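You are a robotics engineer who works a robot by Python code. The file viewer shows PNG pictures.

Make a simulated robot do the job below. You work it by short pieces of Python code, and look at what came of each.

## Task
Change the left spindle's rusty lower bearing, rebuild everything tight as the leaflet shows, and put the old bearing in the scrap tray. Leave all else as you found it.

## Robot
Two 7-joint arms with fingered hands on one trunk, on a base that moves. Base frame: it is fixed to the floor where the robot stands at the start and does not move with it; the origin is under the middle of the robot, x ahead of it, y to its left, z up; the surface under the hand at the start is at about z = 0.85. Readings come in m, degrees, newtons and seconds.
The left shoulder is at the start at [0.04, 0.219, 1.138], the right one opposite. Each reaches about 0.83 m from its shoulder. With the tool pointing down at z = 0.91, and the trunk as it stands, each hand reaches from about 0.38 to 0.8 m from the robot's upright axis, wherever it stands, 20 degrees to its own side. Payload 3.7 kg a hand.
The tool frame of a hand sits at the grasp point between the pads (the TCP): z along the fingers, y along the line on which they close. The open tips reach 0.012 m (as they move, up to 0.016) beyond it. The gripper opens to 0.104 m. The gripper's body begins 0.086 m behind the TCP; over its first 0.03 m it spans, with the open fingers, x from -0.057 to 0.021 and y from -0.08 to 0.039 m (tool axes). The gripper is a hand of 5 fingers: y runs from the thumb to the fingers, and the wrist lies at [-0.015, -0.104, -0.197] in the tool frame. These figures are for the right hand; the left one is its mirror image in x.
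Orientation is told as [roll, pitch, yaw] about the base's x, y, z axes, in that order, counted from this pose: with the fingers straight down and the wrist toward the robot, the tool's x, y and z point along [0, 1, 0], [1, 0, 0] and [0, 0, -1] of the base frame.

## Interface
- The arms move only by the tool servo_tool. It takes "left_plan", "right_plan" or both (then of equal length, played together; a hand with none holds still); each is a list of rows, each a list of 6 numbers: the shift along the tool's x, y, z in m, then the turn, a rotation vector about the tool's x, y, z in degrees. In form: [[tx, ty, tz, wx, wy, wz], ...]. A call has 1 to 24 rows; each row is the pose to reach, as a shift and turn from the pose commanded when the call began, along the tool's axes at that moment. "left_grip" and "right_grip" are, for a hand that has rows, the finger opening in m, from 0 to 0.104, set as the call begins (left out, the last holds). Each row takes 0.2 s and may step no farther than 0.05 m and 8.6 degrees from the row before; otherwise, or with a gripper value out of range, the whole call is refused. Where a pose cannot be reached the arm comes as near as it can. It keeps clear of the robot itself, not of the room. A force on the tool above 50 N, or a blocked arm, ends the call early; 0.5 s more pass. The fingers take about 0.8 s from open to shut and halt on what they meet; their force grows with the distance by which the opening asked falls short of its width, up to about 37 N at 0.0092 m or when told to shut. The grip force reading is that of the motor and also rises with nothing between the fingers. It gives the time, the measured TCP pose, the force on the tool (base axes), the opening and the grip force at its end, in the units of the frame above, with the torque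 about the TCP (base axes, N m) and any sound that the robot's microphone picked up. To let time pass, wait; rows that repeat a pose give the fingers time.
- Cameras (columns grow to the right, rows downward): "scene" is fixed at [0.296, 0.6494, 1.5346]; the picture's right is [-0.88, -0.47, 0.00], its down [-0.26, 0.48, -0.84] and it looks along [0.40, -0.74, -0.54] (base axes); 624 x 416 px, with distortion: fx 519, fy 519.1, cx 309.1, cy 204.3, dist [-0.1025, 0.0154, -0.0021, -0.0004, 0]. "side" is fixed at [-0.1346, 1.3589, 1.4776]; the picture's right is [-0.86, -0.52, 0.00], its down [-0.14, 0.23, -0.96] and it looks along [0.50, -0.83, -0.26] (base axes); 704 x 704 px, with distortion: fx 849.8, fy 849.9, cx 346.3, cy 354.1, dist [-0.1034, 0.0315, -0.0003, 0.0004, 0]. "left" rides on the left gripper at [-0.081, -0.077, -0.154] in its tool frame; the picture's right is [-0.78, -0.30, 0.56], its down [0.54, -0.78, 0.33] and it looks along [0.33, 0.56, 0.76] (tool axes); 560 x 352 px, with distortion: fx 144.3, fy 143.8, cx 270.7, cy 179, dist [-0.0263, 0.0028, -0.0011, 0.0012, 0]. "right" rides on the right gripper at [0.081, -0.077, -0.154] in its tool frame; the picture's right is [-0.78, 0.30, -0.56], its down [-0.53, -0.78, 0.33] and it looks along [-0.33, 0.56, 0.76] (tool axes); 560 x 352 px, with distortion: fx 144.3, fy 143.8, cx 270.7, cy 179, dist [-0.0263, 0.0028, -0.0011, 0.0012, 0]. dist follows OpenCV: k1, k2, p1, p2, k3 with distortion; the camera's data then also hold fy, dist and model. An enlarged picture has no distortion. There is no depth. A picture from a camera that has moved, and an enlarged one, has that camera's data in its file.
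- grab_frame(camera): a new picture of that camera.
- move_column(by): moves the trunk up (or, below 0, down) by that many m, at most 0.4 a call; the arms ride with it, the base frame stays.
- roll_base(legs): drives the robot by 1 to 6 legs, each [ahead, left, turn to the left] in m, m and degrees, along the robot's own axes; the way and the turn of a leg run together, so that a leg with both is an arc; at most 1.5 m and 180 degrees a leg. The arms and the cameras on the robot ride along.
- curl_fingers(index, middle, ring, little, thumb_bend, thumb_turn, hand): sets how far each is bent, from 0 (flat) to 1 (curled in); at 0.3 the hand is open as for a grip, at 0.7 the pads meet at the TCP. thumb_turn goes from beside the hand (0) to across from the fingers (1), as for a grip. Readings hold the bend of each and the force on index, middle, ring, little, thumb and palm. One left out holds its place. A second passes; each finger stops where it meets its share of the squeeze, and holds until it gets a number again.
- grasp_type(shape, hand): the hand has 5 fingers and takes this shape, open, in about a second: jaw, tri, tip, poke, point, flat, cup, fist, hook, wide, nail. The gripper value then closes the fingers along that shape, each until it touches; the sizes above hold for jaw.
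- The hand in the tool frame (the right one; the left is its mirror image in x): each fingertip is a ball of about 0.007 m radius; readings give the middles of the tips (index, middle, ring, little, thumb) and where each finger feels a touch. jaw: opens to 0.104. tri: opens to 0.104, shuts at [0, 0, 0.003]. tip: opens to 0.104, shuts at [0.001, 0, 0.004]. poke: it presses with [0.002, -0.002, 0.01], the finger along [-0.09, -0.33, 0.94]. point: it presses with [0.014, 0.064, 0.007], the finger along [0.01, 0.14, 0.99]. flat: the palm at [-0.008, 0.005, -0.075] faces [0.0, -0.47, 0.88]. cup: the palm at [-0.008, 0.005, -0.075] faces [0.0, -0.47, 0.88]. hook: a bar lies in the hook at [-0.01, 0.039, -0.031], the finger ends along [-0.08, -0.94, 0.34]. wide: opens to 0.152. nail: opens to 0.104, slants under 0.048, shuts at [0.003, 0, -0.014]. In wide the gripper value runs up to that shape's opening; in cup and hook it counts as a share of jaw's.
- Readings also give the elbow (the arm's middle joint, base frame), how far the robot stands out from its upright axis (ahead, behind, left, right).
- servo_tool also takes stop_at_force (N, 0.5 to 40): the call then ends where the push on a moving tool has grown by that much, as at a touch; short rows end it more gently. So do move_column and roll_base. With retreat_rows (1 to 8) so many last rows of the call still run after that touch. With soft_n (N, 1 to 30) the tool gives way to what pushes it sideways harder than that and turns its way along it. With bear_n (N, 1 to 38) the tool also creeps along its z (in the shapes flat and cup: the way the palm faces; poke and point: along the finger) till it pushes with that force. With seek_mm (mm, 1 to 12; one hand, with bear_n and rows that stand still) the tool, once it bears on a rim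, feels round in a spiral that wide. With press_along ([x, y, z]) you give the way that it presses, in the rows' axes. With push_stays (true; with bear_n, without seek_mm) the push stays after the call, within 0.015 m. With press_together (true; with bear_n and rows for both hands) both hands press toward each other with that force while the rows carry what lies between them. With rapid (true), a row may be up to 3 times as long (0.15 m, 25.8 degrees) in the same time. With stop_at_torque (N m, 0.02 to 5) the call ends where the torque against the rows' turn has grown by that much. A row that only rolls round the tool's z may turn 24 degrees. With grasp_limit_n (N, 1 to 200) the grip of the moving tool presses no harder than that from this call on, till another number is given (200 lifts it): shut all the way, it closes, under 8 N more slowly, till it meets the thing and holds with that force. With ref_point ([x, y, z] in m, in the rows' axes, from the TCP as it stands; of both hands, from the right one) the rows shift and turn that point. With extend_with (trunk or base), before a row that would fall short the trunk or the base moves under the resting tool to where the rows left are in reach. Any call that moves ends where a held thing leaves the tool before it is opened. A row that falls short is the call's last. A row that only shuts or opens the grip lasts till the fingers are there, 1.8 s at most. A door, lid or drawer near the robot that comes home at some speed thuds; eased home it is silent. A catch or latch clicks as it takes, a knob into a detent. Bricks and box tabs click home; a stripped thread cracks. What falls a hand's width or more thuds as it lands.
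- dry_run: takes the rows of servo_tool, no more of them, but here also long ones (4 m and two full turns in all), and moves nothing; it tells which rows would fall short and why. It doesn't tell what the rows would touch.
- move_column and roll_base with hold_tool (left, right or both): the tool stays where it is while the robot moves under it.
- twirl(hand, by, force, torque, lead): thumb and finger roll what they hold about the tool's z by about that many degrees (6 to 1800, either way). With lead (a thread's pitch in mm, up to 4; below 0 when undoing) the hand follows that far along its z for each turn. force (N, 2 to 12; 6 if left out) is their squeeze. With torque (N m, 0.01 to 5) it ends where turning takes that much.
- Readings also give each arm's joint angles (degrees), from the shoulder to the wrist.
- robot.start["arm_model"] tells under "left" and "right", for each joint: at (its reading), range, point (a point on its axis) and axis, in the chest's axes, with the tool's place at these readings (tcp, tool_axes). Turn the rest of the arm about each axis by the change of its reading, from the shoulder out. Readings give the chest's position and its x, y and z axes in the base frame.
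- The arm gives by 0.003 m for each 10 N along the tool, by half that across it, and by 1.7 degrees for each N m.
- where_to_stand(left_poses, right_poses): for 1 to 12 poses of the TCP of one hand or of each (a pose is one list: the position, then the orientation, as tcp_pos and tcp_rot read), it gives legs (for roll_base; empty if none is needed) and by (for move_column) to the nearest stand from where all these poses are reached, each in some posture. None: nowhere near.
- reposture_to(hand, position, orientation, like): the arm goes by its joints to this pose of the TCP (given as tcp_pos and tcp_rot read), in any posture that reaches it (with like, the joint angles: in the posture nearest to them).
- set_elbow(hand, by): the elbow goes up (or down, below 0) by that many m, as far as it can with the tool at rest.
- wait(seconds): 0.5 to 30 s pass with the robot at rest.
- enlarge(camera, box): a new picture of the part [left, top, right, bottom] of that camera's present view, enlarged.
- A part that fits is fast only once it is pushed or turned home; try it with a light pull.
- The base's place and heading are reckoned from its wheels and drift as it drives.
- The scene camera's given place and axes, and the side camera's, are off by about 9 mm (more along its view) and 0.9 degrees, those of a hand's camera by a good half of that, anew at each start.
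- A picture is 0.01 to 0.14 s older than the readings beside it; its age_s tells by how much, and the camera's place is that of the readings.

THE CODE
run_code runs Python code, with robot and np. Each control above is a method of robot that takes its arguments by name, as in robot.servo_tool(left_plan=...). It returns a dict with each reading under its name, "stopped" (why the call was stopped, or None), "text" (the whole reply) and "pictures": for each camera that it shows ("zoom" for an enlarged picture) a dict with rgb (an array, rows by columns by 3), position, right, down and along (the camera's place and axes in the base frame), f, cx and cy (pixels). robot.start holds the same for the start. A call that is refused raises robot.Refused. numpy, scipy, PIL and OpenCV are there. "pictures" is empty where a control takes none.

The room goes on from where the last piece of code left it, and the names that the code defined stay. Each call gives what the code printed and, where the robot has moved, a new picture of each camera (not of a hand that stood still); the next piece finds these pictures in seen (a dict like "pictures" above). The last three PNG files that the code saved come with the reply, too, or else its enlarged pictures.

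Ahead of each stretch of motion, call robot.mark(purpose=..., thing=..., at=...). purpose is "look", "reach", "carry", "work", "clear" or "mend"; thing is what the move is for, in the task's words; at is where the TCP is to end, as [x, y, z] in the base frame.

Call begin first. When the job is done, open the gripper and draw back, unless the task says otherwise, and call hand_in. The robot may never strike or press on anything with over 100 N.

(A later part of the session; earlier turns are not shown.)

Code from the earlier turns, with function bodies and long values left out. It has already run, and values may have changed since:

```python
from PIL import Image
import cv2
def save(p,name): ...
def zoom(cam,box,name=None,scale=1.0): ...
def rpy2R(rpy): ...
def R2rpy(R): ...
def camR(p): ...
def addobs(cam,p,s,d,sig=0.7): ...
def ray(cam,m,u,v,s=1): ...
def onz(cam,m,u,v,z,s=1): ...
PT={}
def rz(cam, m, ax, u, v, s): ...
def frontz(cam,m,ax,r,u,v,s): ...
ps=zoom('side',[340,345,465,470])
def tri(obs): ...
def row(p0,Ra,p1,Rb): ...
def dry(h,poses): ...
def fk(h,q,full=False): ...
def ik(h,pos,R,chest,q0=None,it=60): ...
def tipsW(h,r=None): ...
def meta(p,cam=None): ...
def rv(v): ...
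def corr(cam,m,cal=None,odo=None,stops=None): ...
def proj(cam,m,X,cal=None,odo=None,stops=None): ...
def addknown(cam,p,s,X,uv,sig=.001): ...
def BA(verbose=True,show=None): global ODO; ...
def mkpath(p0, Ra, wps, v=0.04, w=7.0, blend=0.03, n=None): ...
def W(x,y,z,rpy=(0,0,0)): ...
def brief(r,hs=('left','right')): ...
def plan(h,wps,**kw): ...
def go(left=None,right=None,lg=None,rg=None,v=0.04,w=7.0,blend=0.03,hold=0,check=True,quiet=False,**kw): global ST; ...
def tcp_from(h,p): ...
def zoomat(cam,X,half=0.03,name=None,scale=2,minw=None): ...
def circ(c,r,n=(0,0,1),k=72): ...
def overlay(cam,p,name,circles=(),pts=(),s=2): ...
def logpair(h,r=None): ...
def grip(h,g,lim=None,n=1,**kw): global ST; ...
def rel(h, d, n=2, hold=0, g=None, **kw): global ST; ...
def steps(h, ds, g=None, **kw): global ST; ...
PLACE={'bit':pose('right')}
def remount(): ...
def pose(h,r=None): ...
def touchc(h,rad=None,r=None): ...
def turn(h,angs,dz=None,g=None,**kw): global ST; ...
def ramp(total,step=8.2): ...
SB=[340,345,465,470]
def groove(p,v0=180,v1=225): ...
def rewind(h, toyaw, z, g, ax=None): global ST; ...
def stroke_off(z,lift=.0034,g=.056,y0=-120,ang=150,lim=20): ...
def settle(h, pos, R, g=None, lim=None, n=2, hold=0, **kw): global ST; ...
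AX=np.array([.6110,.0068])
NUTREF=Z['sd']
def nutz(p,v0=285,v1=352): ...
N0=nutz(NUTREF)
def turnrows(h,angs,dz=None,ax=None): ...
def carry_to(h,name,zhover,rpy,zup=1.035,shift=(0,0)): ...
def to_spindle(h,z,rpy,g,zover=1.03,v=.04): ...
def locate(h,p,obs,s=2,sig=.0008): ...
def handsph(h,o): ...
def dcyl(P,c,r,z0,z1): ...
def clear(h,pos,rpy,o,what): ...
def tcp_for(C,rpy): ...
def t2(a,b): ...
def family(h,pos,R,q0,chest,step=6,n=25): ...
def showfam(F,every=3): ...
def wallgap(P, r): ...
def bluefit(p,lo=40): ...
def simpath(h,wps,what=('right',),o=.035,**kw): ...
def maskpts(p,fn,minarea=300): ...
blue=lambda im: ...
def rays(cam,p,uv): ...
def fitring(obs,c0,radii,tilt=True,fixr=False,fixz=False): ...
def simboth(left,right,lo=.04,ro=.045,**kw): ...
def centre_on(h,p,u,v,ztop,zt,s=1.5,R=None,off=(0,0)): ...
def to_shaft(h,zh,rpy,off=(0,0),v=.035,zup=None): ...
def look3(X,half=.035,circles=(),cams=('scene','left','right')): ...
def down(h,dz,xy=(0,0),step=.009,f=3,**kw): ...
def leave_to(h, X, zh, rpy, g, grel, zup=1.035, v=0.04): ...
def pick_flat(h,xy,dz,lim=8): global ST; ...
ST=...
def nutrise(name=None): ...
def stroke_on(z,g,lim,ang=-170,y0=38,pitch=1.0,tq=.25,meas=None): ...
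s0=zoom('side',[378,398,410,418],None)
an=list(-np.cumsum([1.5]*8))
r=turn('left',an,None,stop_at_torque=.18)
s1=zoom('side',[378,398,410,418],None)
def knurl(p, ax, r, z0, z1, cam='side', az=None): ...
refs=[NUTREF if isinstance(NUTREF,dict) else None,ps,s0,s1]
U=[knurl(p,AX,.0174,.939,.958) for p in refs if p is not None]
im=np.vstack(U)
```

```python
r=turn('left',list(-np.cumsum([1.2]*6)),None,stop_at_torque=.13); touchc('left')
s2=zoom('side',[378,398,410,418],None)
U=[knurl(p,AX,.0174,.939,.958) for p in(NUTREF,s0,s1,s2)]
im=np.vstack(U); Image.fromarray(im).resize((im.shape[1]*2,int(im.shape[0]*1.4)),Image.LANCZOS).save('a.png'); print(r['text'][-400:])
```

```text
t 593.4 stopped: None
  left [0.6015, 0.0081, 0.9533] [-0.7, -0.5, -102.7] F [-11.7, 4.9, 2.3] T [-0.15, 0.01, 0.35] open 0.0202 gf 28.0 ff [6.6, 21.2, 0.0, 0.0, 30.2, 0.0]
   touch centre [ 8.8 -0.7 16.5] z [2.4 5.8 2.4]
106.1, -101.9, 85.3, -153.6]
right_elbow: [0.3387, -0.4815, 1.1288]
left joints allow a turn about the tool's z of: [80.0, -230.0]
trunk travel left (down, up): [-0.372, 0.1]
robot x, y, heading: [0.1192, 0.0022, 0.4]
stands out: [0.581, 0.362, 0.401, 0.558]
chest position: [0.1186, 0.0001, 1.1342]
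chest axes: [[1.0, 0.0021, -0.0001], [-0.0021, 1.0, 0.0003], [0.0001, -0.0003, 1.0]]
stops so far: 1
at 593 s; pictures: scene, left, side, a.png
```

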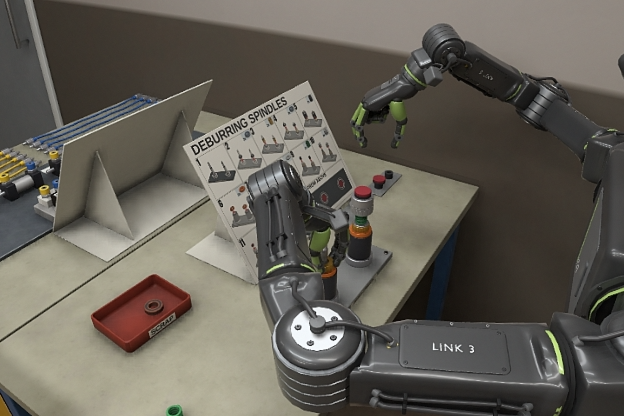

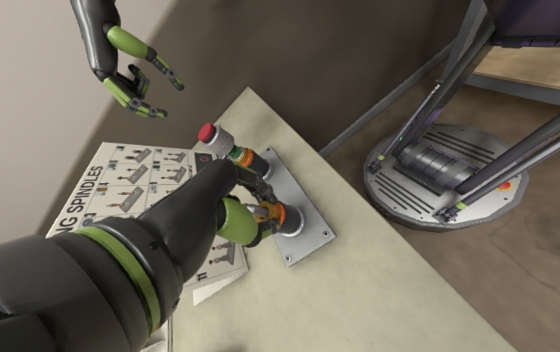

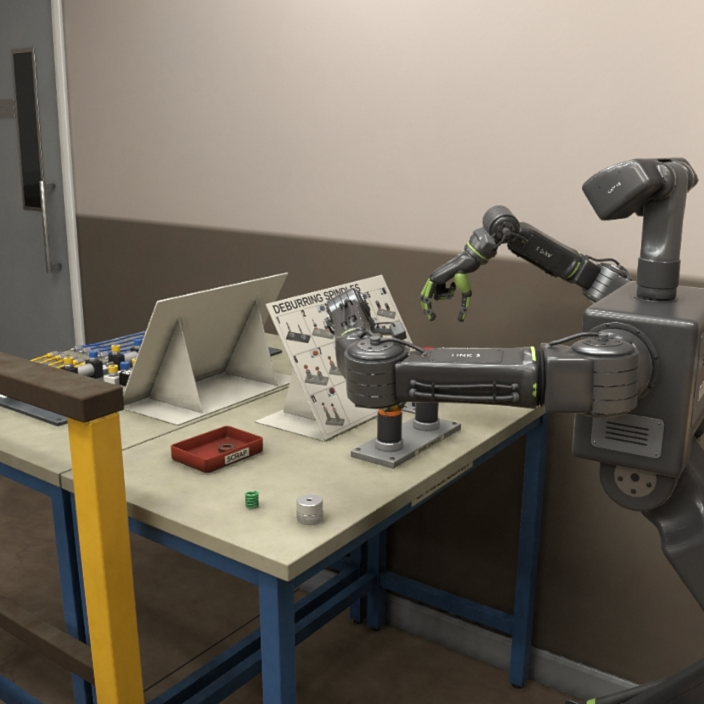

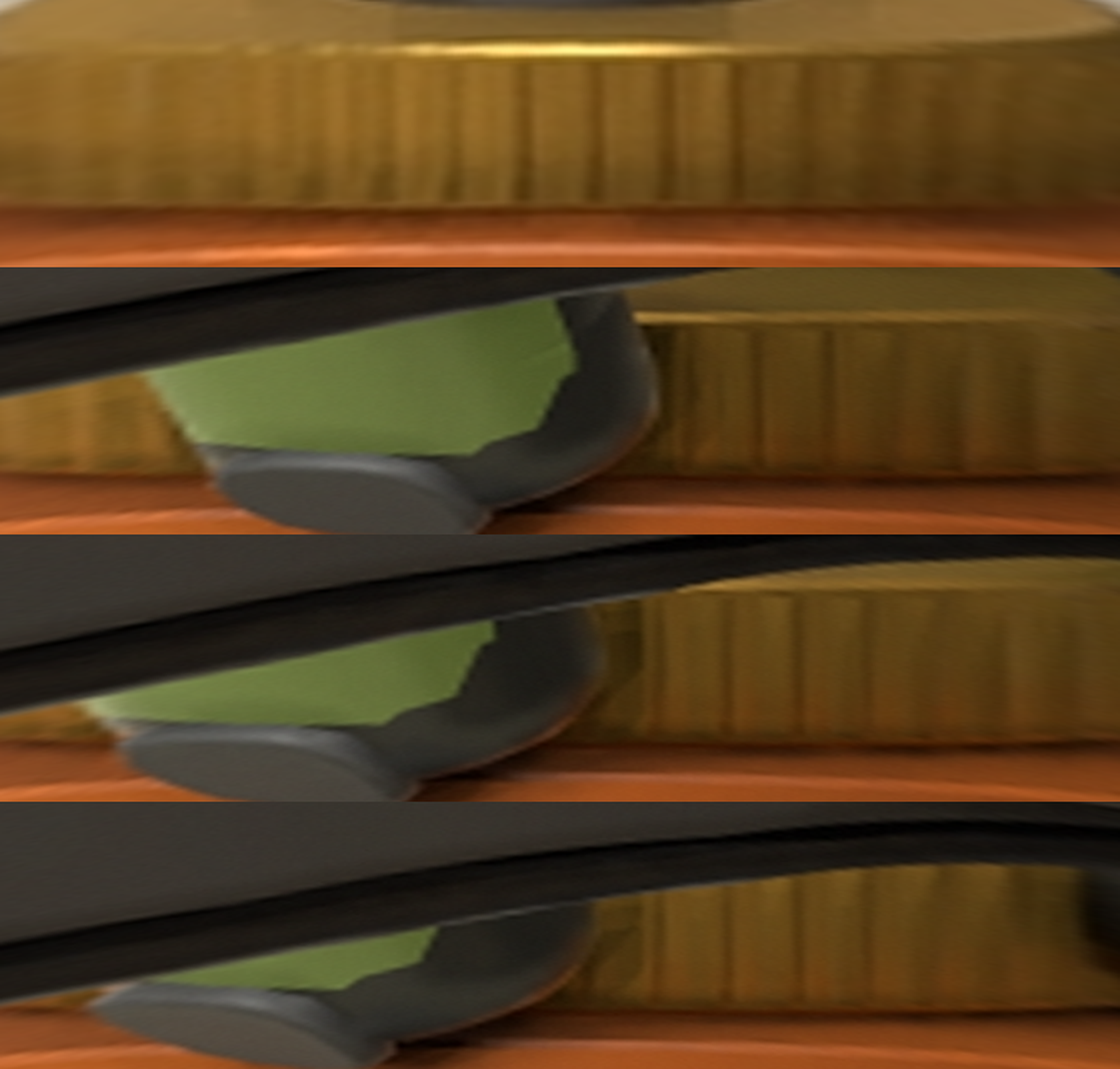

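```python
grip('left',.048,n=1)
rewind('left',25,.9548,.048)
s3=zoom('side',SB,None); print('rise',round((nutz(s3)-N0)*1000,3))
grip('left',0.0,37,n=2); touchc('left')
s4=zoom('side',SB,None)
r=turn('left',list(-np.cumsum([2]*5+[1.5]*10)),None,stop_at_torque=.6); touchc('left')
s5=zoom('side',SB,None)
U=[knurl(p,AX,.0174,.939,.958) for p in(NUTREF,s2,s3,s4,s5)]
im=np.vstack(U); Image.fromarray(im).resize((im.shape[1]*2,int(im.shape[0]*1.1)),Image.LANCZOS).save('a.png')
```

```text
t 595.3 stopped: None
  left [0.6042, 0.0067, 0.9525] [-0.9, -0.4, -102.7] F [-2.53, 1.46, 0.72] T [0.01, -0.02, 0.02] open 0.0482 gf 0.2 ff [0.1, 0.0, 0.0, 0.0, 0.1, 0.0]
   tips [-0.0091, 0.031, 0.0039] [0.0076, 0.0319, 0.0035] [0.0002, -0.0319, 0.0029]
t 598.3 stopped: None
  left [0.6137, 0.0045, 0.9556] [-0.4, -0.5, 24.3] F [0.4, -0.6, 0.4] T [0.02, -0.01, 0.0] open 0.0481 gf 0.0 ff [0.1, 0.0, 0.0, 0.0, 0.0, 0.0]
rise -0.906
t 600.2 stopped: None
  left [0.6156, 0.0006, 0.9551] [-0.6, -0.6, 24.1] F [0.98, -1.38, 0.08] T [-0.02, -0.02, -0.18] open 0.021 gf 36.9 ff [18.5, 14.2, 0.0, 0.0, 28.8, 0.1]
   tips [-0.005, 0.0137, 0.0034] [0.0144, 0.0163, 0.0035] [-0.001, -0.0211, 0.0025]
   touch centre [ 7.1 -2.3 16.5] z [3.9 2.4 1.7]
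t 603.7 stopped: None
  left [0.6197, 0.0021, 0.9571] [-0.4, -1.4, -0.7] F [15.9, -8.6, 1.6] T [0.29, -0.33, 0.04] open 0.005 gf 37.0 ff [0.1, 19.0, 0.1, 0.1, 13.5, 0.0]
   touch [None, [0.0075, 0.007, 0.0035], None, None, [-0.0027, -0.0084, -0.0228]]
at 604 s; pictures: scene, left, side, a.png
```

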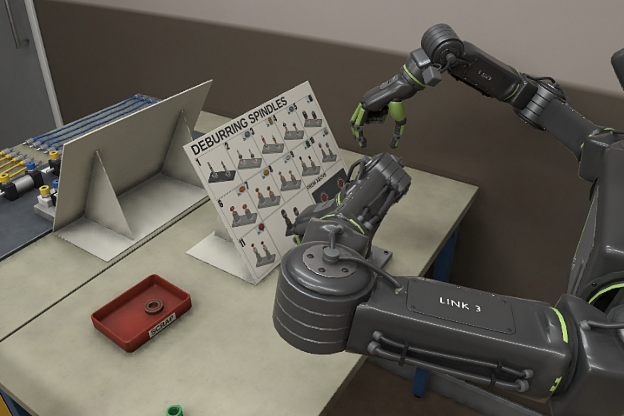

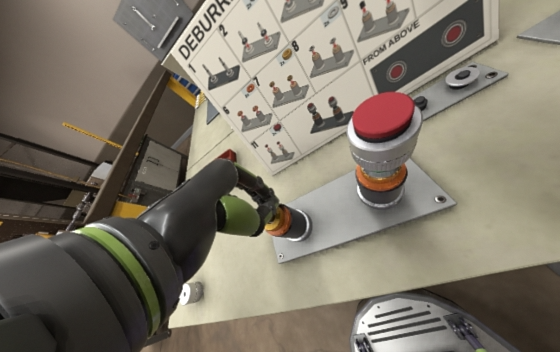

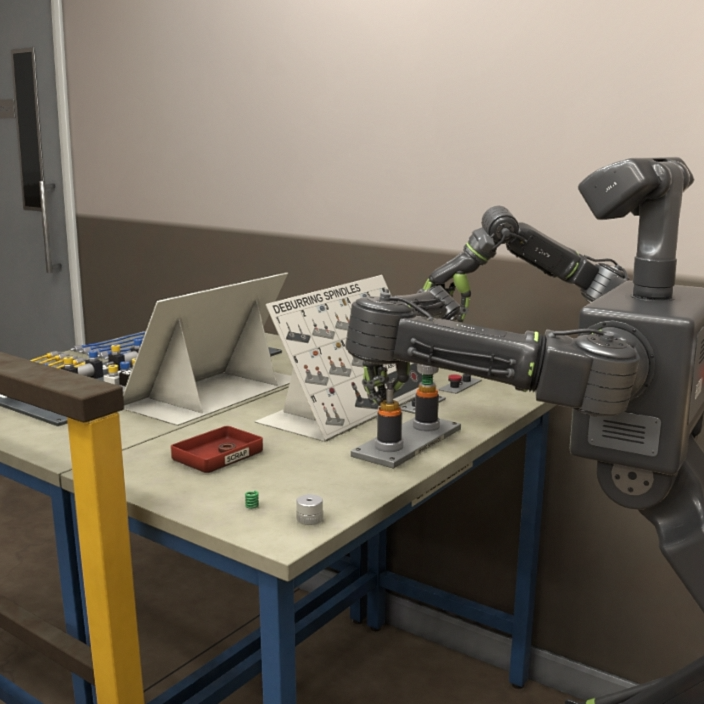

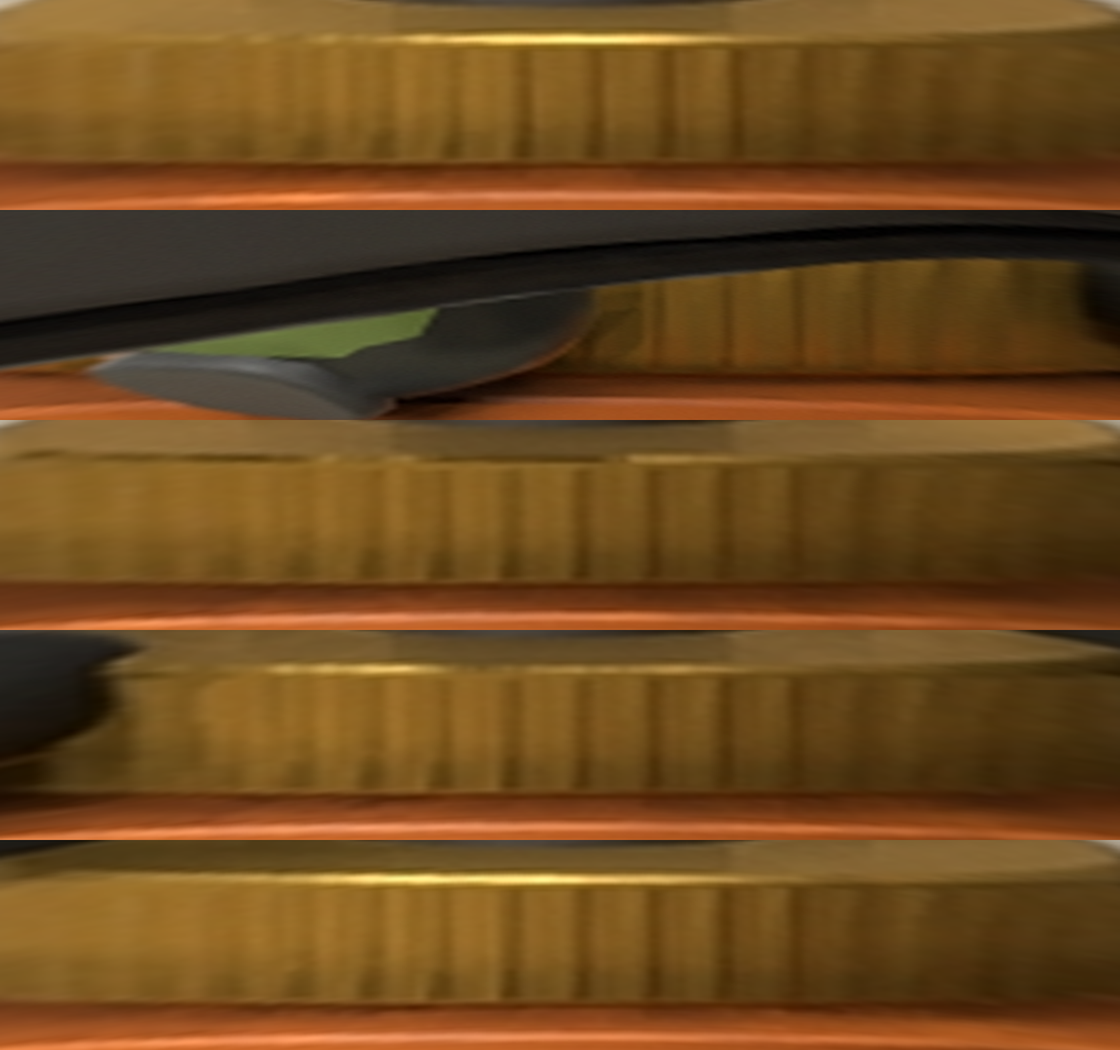

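```python
print(ST['left_fingertips']); pf,Rf=pose('left'); print(pf,R2rpy(Rf))
a,b,d=look3([[*AX,.96]],.04,(),cams=('side','left','right'))
```

```text
[[-0.009, 0.0088, 0.0058], [0.0081, 0.0109, 0.0044], [0.0247, -0.0037, -0.0663], [0.037, -0.0066, -0.0709], [-0.0107, 0.0043, -0.0051]]
[0.6187 0.0028 0.9575] [-0.3938 -1.4321 -0.6316]
at 604 s; pictures: a.png, b.png, c.png
```

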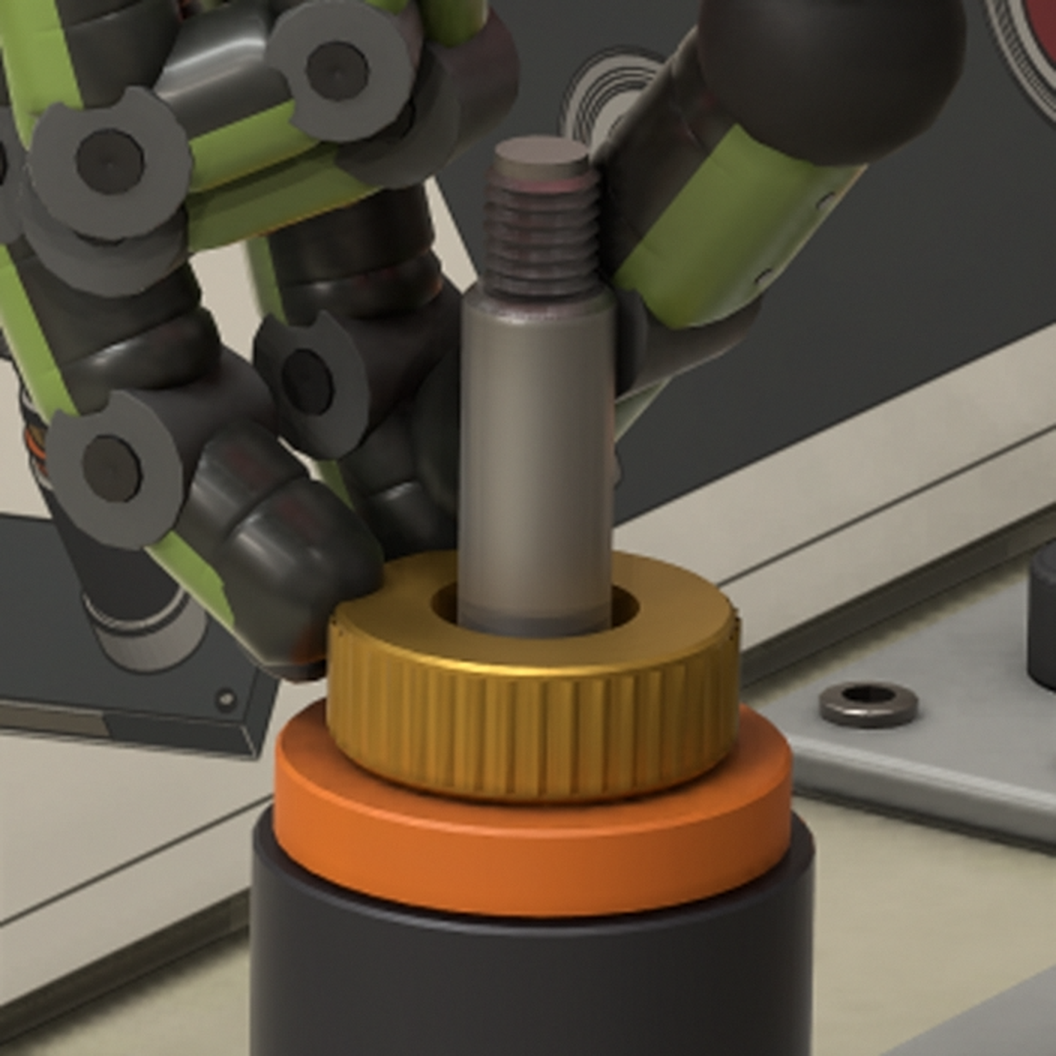

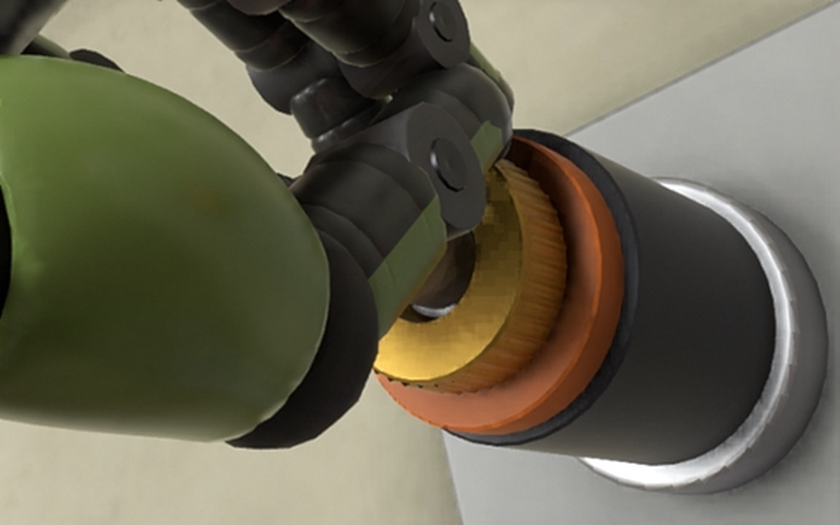

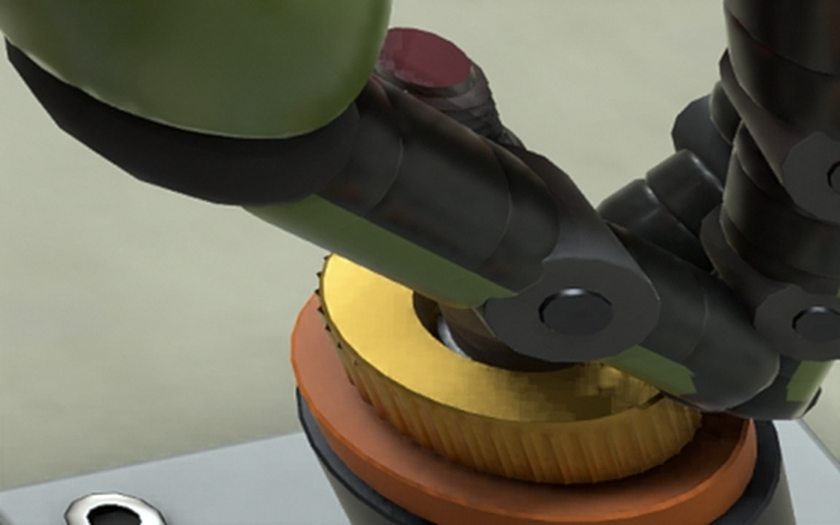

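```python
robot.mark(purpose='mend',thing='nut',at=[.617,-.003,.970])
steps('left',[[0,-.002,.004],[-.001,-.005,.009],[-.002,-.006,.012],[-.002,-.006,.012]],g=.052); print(ST['left_fingertips'],ST.get('left_touch'))
def edges(p):
    u=knurl(p,AX,.0174,.939,.958).astype(float); out=[]
    for c0,c1 in((180,260),(260,340),(340,420)):
        col=u[:,c0:c1].mean(1); ratio=col[:,1]/col[:,0]
        seg=ratio[135:165]; mid=(seg[:6].mean()+seg[-6:].mean())/2; k=np.argmax(seg<mid); zb=.958-(135+k-1+(seg[k-1]-mid)/(seg[k-1]-seg[k]))*1e-4
        g=col[20:55].sum(1); g=np.clip(g-np.percentile(g,70),0,None); zt=.958-(20+(g*np.arange(35)).sum()/g.sum())*1e-4
        out.append((zb,zt))
    return np.array(out)
E0=edges(NUTREF); print('ref vs first picture',np.round((edges(ps)-E0).T*1000,3))
for p in(s5,zoom('side',SB,'a.png',1.5),zoom('side',SB,None)): print(np.round((edges(p)-E0).T*1000,3).tolist(),round((nutz(p)-N0)*1000,3))
```

```text
t 605.0 stopped: None
  left [0.6097, -0.002, 0.966] [-0.4, -0.5, -0.8] F [0.7, 0.3, -0.5] T [-0.01, 0.0, 0.02] open 0.0531 gf 0.1 ff [0.0, 0.1, 0.0, 0.1, 0.1, 0.0]
[[-0.0075, 0.0332, 0.0037], [0.009, 0.0329, 0.0034], [0.0248, -0.0066, -0.0558], [0.0365, -0.0079, -0.0629], [0.0008, -0.0342, 0.0034]] None
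ref vs first picture [[-0.034 -0.069 -0.042]
 [-0.07  -0.07  -0.132]]
[[0.017, 0.015, 0.008], [-0.002, -0.015, -0.023]] -0.034
[[0.016, 0.037, 0.056], [0.008, -0.001, 0.027]] -0.016
[[0.015, 0.049, 0.052], [0.009, -0.001, 0.026]] -0.017
at 605 s; pictures: scene, left, side, a.png
```

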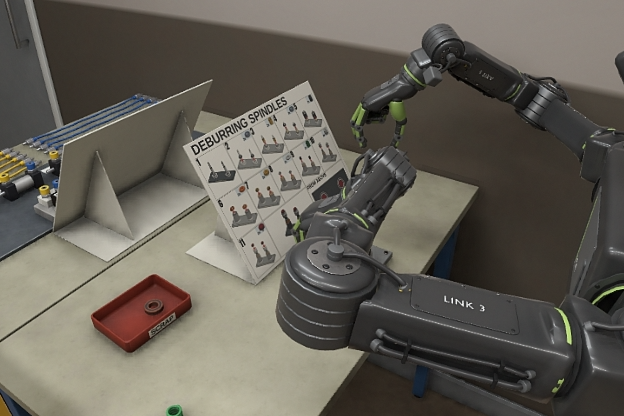

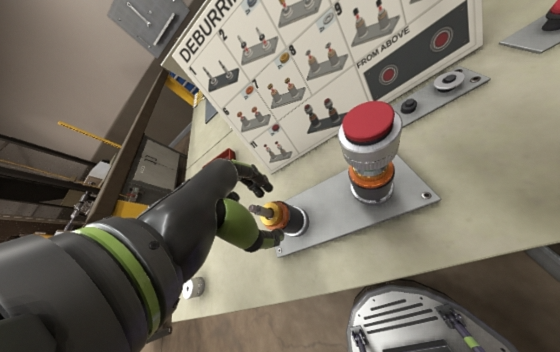

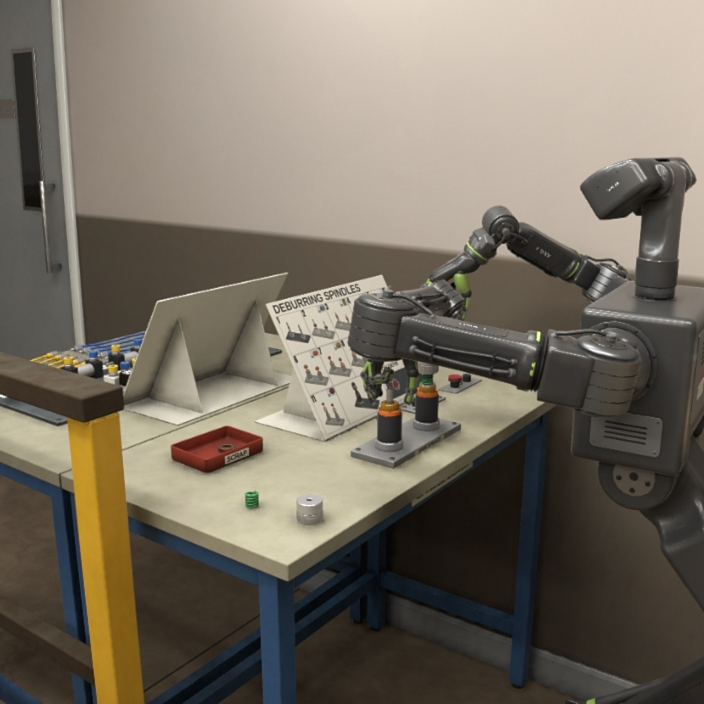

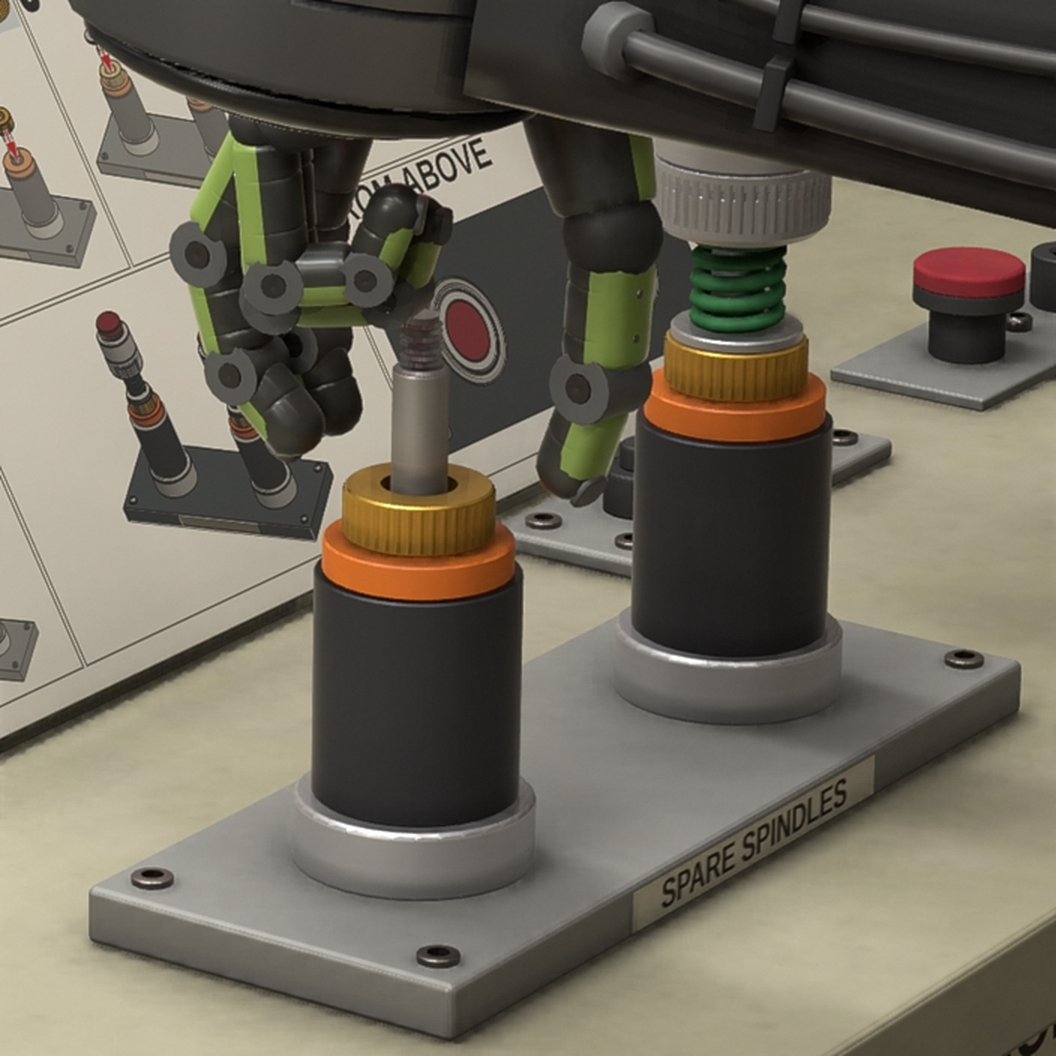

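```python
wp=PLACE['washer'][0]; sp=PLACE['spring'][0]; print(wp,R2rpy(PLACE['washer'][1]),sp)
pl,Rl=pose('left'); rW=(0,-1.4,-34.5)
lw=[(np.array([pl[0],pl[1]+.003,1.047]),Rl),W(sp[0]-.008,sp[1]-.025,.975,(0,0,-10)),W(sp[0],sp[1],.91,(0,0,-10)),W(sp[0],sp[1],.872,(0,0,-10))]
rw=[W(wp[0]-.015,wp[1]+.008,.955,(0,-1,-28)),W(wp[0],wp[1],.893,rW)]
simboth(lw,rw,v=.04,blend=.025)
robot.mark(purpose='reach',thing='washer',at=[float(x) for x in wp])
go(left=lw,right=rw,lg=.042,rg=.041,v=.04,blend=.025); print(ST['right_elbow'],ST['right_fingertips'])
pf,Rf=pose('right'); print(pf,R2rpy(Rf))
X=[*PT['p2'][:2],.871]
a=zoomat('scene',[X],.03,None); b=zoomat('right',[X],.03,None)
cs=[([*PT['p2'][:2],.8711],.016)]
overlay('scene',a,'a.png',circles=cs,s=1.5); overlay('right',b,'b.png',circles=cs,s=1.5)
```

```text
[ 0.6873 -0.3175  0.8732] [ -0.0389  -1.1096 -34.5806] [0.6912 0.3367 0.869 ]
[ 0.61  -0.     0.985] [ 0.624 -0.258  1.067] gap 0.081 R elbow [ 0.337 -0.481  1.128] m 32 20 {'right': (101, 0), 'shaft': (254, 0)}
[0.61  0.001 1.022] [ 0.628 -0.263  1.056] gap 0.058 R elbow [ 0.336 -0.481  1.125] m 30 24 {'right': (106, 0), 'shaft': (259, 0)}
[0.616 0.024 1.042] [ 0.633 -0.268  1.045] gap 0.075 R elbow [ 0.336 -0.481  1.122] m 30 29 {'right': (108, 4), 'shaft': (265, 0)}
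[0.624 0.059 1.034] [ 0.638 -0.273  1.034] gap 0.109 R elbow [ 0.336 -0.481  1.118] m 32 31 {'right': (110, 5), 'shaft': (260, 25)}
[0.632 0.094 1.026] [ 0.643 -0.278  1.023] gap 0.144 R elbow [ 0.337 -0.48   1.115] m 35 30 {'right': (111, 5), 'shaft': (249, 25)}
[0.64  0.129 1.017] [ 0.647 -0.283  1.012] gap 0.18 R elbow [ 0.339 -0.479  1.111] m 36 30 {'right': (113, 7), 'shaft': (238, 25)}
[0.649 0.164 1.009] [ 0.652 -0.288  1.001] gap 0.216 R elbow [ 0.341 -0.477  1.108] m 37 29 {'right': (111, 7), 'shaft': (228, 25)}
[0.657 0.2   1.001] [ 0.657 -0.293  0.99 ] gap 0.253 R elbow [ 0.344 -0.474  1.104] m 39 28 {'right': (102, 25), 'shaft': (219, 25)}
[0.665 0.235 0.993] [ 0.662 -0.298  0.979] gap 0.29 R elbow [ 0.347 -0.471  1.1  ] m 41 27 {'right': (91, 25), 'shaft': (212, 25)}
[0.673 0.27  0.985] [ 0.666 -0.303  0.969] gap 0.328 R elbow [ 0.351 -0.468  1.096] m 45 26 {'right': (82, 25), 'shaft': (205, 25)}
[0.682 0.304 0.974] [ 0.669 -0.306  0.96 ] gap 0.364 R elbow [ 0.355 -0.464  1.093] m 49 25 {'right': (74, 25), 'shaft': (200, 25)}
[0.687 0.324 0.944] [ 0.676 -0.311  0.94 ] gap 0.387 R elbow [ 0.356 -0.461  1.085] m 52 26 {'right': (60, 25), 'shaft': (193, 25)}
[0.691 0.335 0.909] [ 0.682 -0.314  0.917] gap 0.401 R elbow [ 0.359 -0.457  1.076] m 52 27 {'right': (46, 25), 'shaft': (185, 25)}
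[0.691 0.337 0.884] [ 0.685 -0.317  0.901] gap 0.405 R elbow [ 0.36  -0.454  1.07 ] m 51 25 {'right': (40, 25), 'shaft': (182, 25)}
[0.691 0.337 0.872] [ 0.687 -0.318  0.893] gap 0.406 R elbow [ 0.361 -0.452  1.067] m 50 24 {'right': (38, 25), 'shaft': (180, 25)}
t 609.2 stopped: None
  left [0.6911, 0.339, 0.8725] [-0.1, 0.2, -10.0] F [1.0, 0.8, -0.3] T [-0.01, -0.02, 0.01] open 0.0422 gf 0.0 ff [0.1, 0.0, 0.1, 0.0, 0.1, 0.0]
  right [0.6861, -0.3195, 0.8921] [0.1, -1.3, -34.3] F [-0.5, 0.9, -0.7] T [-0.01, -0.06, -0.01] open 0.0417 gf 0.0 ff [0.0, 0.0, 0.0, 0.0, 0.1, 0.0]
[0.3608, -0.4535, 1.068] [[0.0086, 0.027, 0.0049], [-0.0088, 0.028, 0.0037], [-0.0254, -0.0075, -0.0546], [-0.0358, -0.0075, -0.0613], [0.0004, -0.0275, 0.0024]]
[ 0.6866 -0.3193  0.8919] [  0.0234  -1.3538 -34.2741]
at 609 s; pictures: scene, right, left, side, a.png, b.png
```

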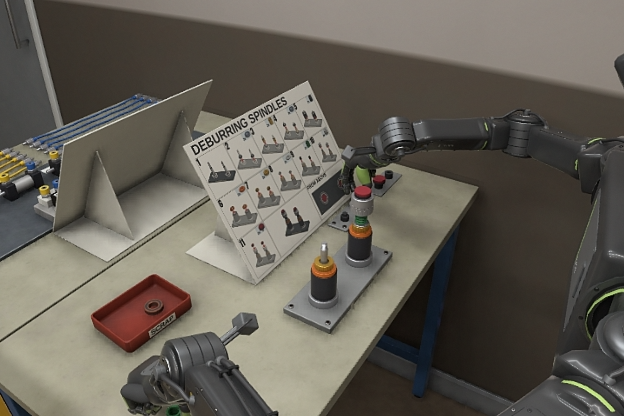

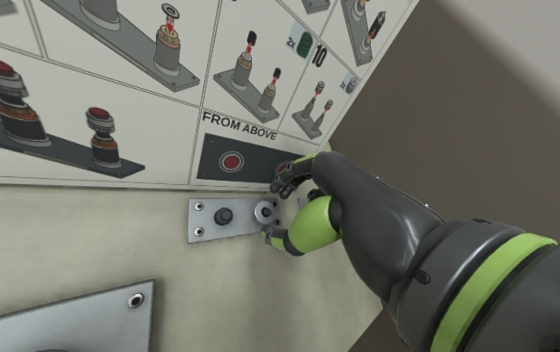

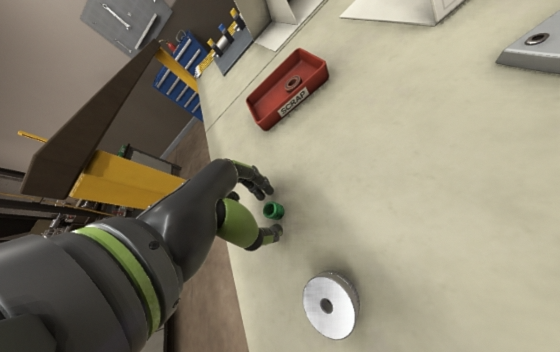

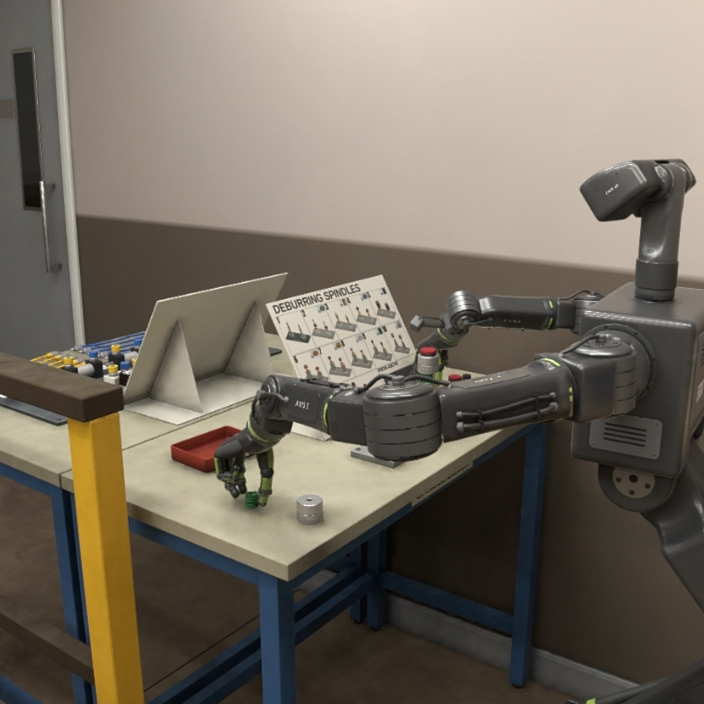

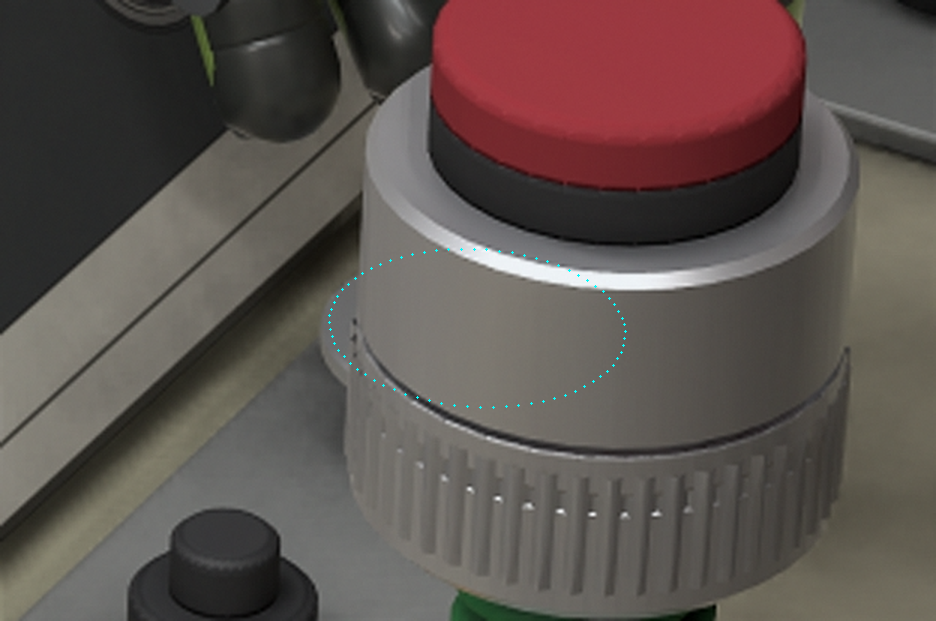

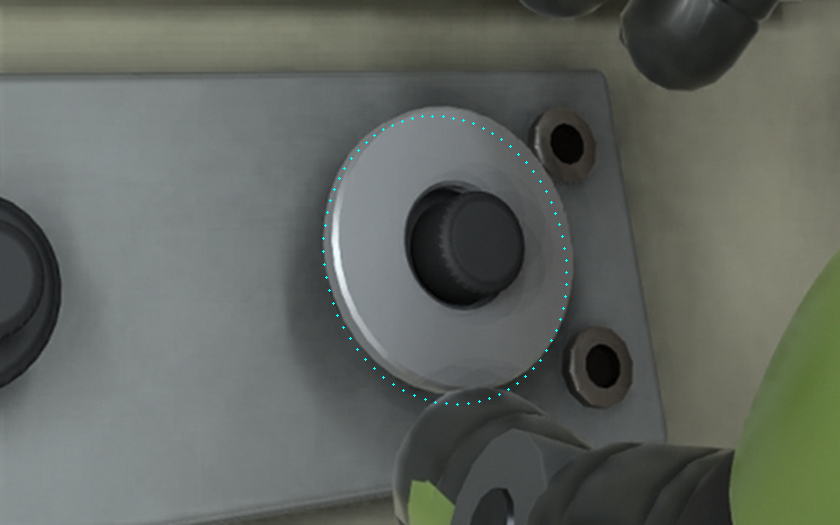

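```python
tg,_=centre_on('right',b,451,249,.8711,.8732)
print(tg); tg[:2]=.5*tg[:2]+.5*np.array([.6873,-.3172])
go(right=[(tg,rpy2R(rW))],v=.012,rg=.039)
pf,Rf=pose('right'); print(pf,R2rpy(Rf),ST['right_fingertips'])
T=np.array(ST['right_fingertips']); tips=pf+T[[0,1,4]]@Rf.T; print(tips)
WC=np.array([.6872,-.3172,.8711])
b=zoomat('right',[WC],.03,None); overlay('right',b,'b.png',circles=[(WC,.016),([*PT['p2']],.005)],pts=list(tips),s=1.5)
a=zoomat('scene',[WC],.04,None); overlay('scene',a,'a.png',circles=[(WC,.016)],pts=list(tips),s=1.5)
d=zoomat('side',[WC],.04,None); overlay('side',d,'c.png',circles=[(WC,.016)],pts=list(tips),s=1)
```

```text
part [ 0.6875 -0.3181  0.8711] rel [  0.5   1.2 -20.9]
[ 0.6871 -0.3181  0.8732]
t 610.3 stopped: None
  right [0.689, -0.317, 0.8749] [0.0, -1.3, -34.8] F [0.0, -0.5, -0.1] T [-0.01, 0.01, -0.03] open 0.0393 gf 0.0 ff [0.1, 0.0, 0.1, 0.0, 0.1, 0.0]
[ 0.6877 -0.3177  0.8739] [  0.0017  -1.3148 -34.7966] [[0.0091, 0.0259, 0.0039], [-0.0089, 0.026, 0.0041], [-0.0254, -0.0075, -0.0546], [-0.0358, -0.0075, -0.0613], [0.0004, -0.0275, 0.0024]]
[[ 0.7142 -0.3251  0.8706]
 [ 0.704  -0.3399  0.8704]
 [ 0.6654 -0.3017  0.8709]]
at 610 s; pictures: scene, right, side, b.png, a.png, c.png
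```

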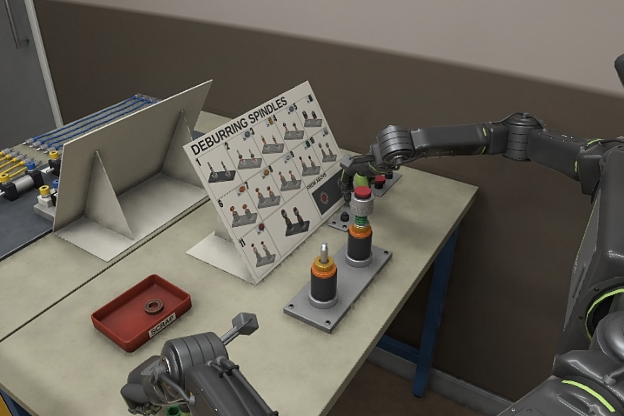

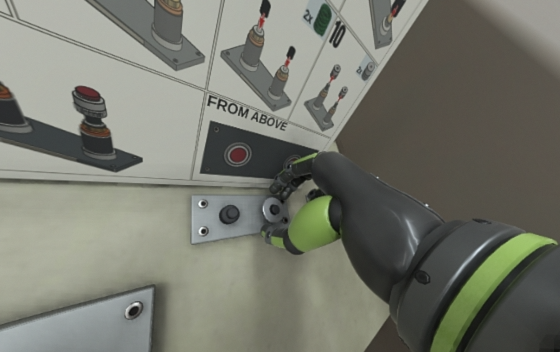

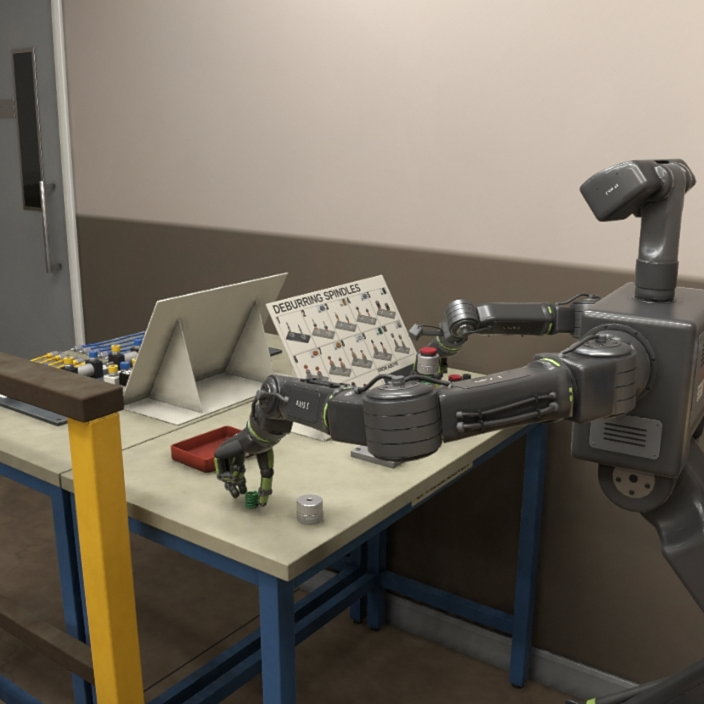

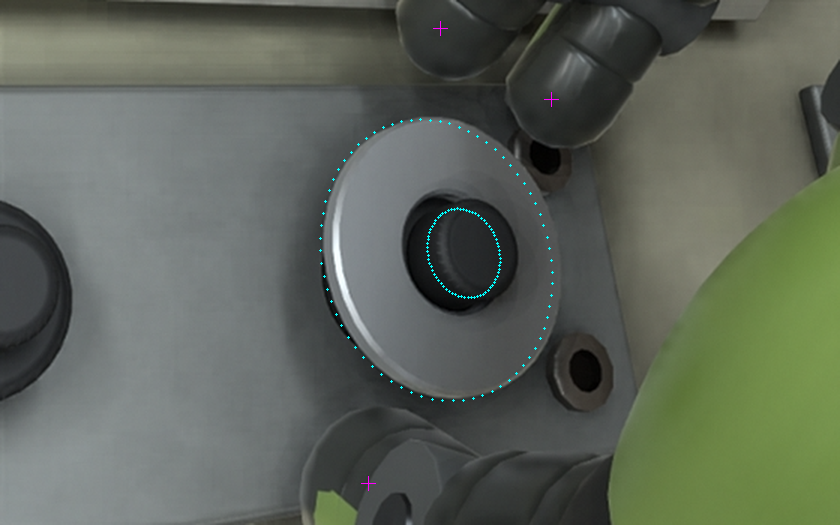

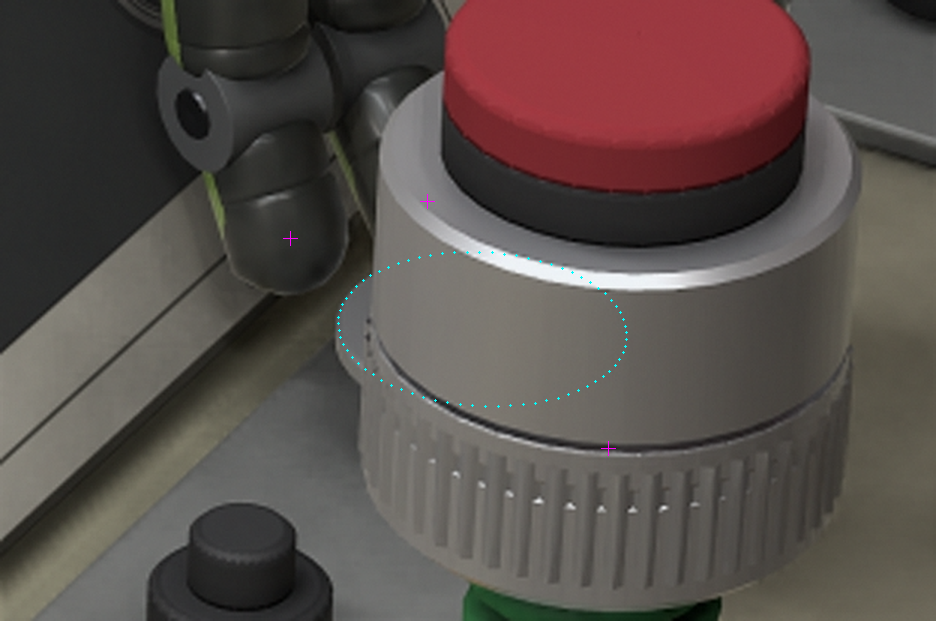

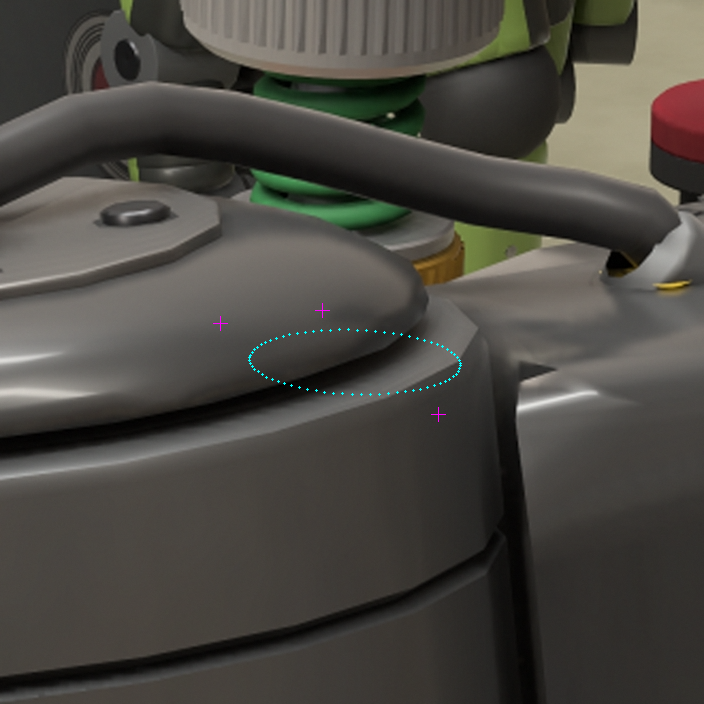

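```python
steps('right',[[0,0,-.0014],[0,0,-.0014]])
grip('right',0.0,4,n=3); touchc('right'); print(ST.get('right_touch'))
pf,Rf=pose('right'); ZG=pf[2]; print(pf)
b=zoomat('right',[WC],.03,'a.png',1.5)
T=ST.get('right_touch')
if T and T[0] and T[1] and T[4]:
    robot.mark(purpose='carry',thing='washer',at=[AX[0],AX[1],.9593])
    steps('right',[[0,0,.002],[0,0,.005],[0,0,.005]]); touchc('right'); print(ST.get('right_touch'),ST['right_fingertips'])
    pf,Rf=pose('right'); b=zoomat('right',[WC+[0,0,pf[2]-ZG]],.03,'b.png',1.5); a=zoomat('scene',[WC],.04,'c.png',1.5)
```

```text
t 610.8 stopped: None
  right [0.6889, -0.3161, 0.8731] [0.1, -1.3, -34.8] F [0.7, -0.3, 0.4] T [-0.04, 0.01, -0.02] open 0.0393 gf 0.0 ff [0.0, 0.1, 0.0, 0.1, 0.0, 0.1]
t 612.3 stopped: None
  right [0.6888, -0.316, 0.8731] [0.1, -1.3, -34.8] F [-0.15, -0.01, 0.28] T [-0.02, -0.01, -0.03] open 0.0271 gf 2.9 ff [1.0, 1.8, 0.1, 0.0, 2.6, 0.0]
   tips [0.0086, 0.019, 0.004] [-0.0095, 0.021, 0.0042] [-0.0002, -0.0217, 0.0039]
   touch centre [-2.3 -0.3 15.7] z [2.5 3.2 3. ]
[[0.0059, 0.013, 0.0025], [-0.0076, 0.0144, 0.0032], None, None, [-0.0004, -0.0159, 0.003]]
[ 0.6884 -0.3167  0.8727]
t 613.3 stopped: None
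  right [0.6878, -0.3165, 0.8779] [0.1, -1.3, -34.8] F [0.1, 0.1, -0.6] T [0.01, -0.01, 0.01] open 0.0252 gf 3.1 ff [1.0, 1.5, 0.1, 0.0, 3.0, 0.0]
   touch centre [-3.2 -0.7 16.1] z [4.3 2.9 3.4]
[[0.0063, 0.0123, 0.0043], [-0.0078, 0.0147, 0.0029], None, None, [-0.0007, -0.0166, 0.0034]] [[0.0096, 0.0178, 0.0042], [-0.009, 0.0194, 0.0037], [-0.0246, -0.0062, -0.0594], [-0.0378, -0.007, -0.0663], [-0.0002, -0.0217, 0.0039]]
at 613 s; pictures: scene, right, side, a.png, b.png, c.png
```

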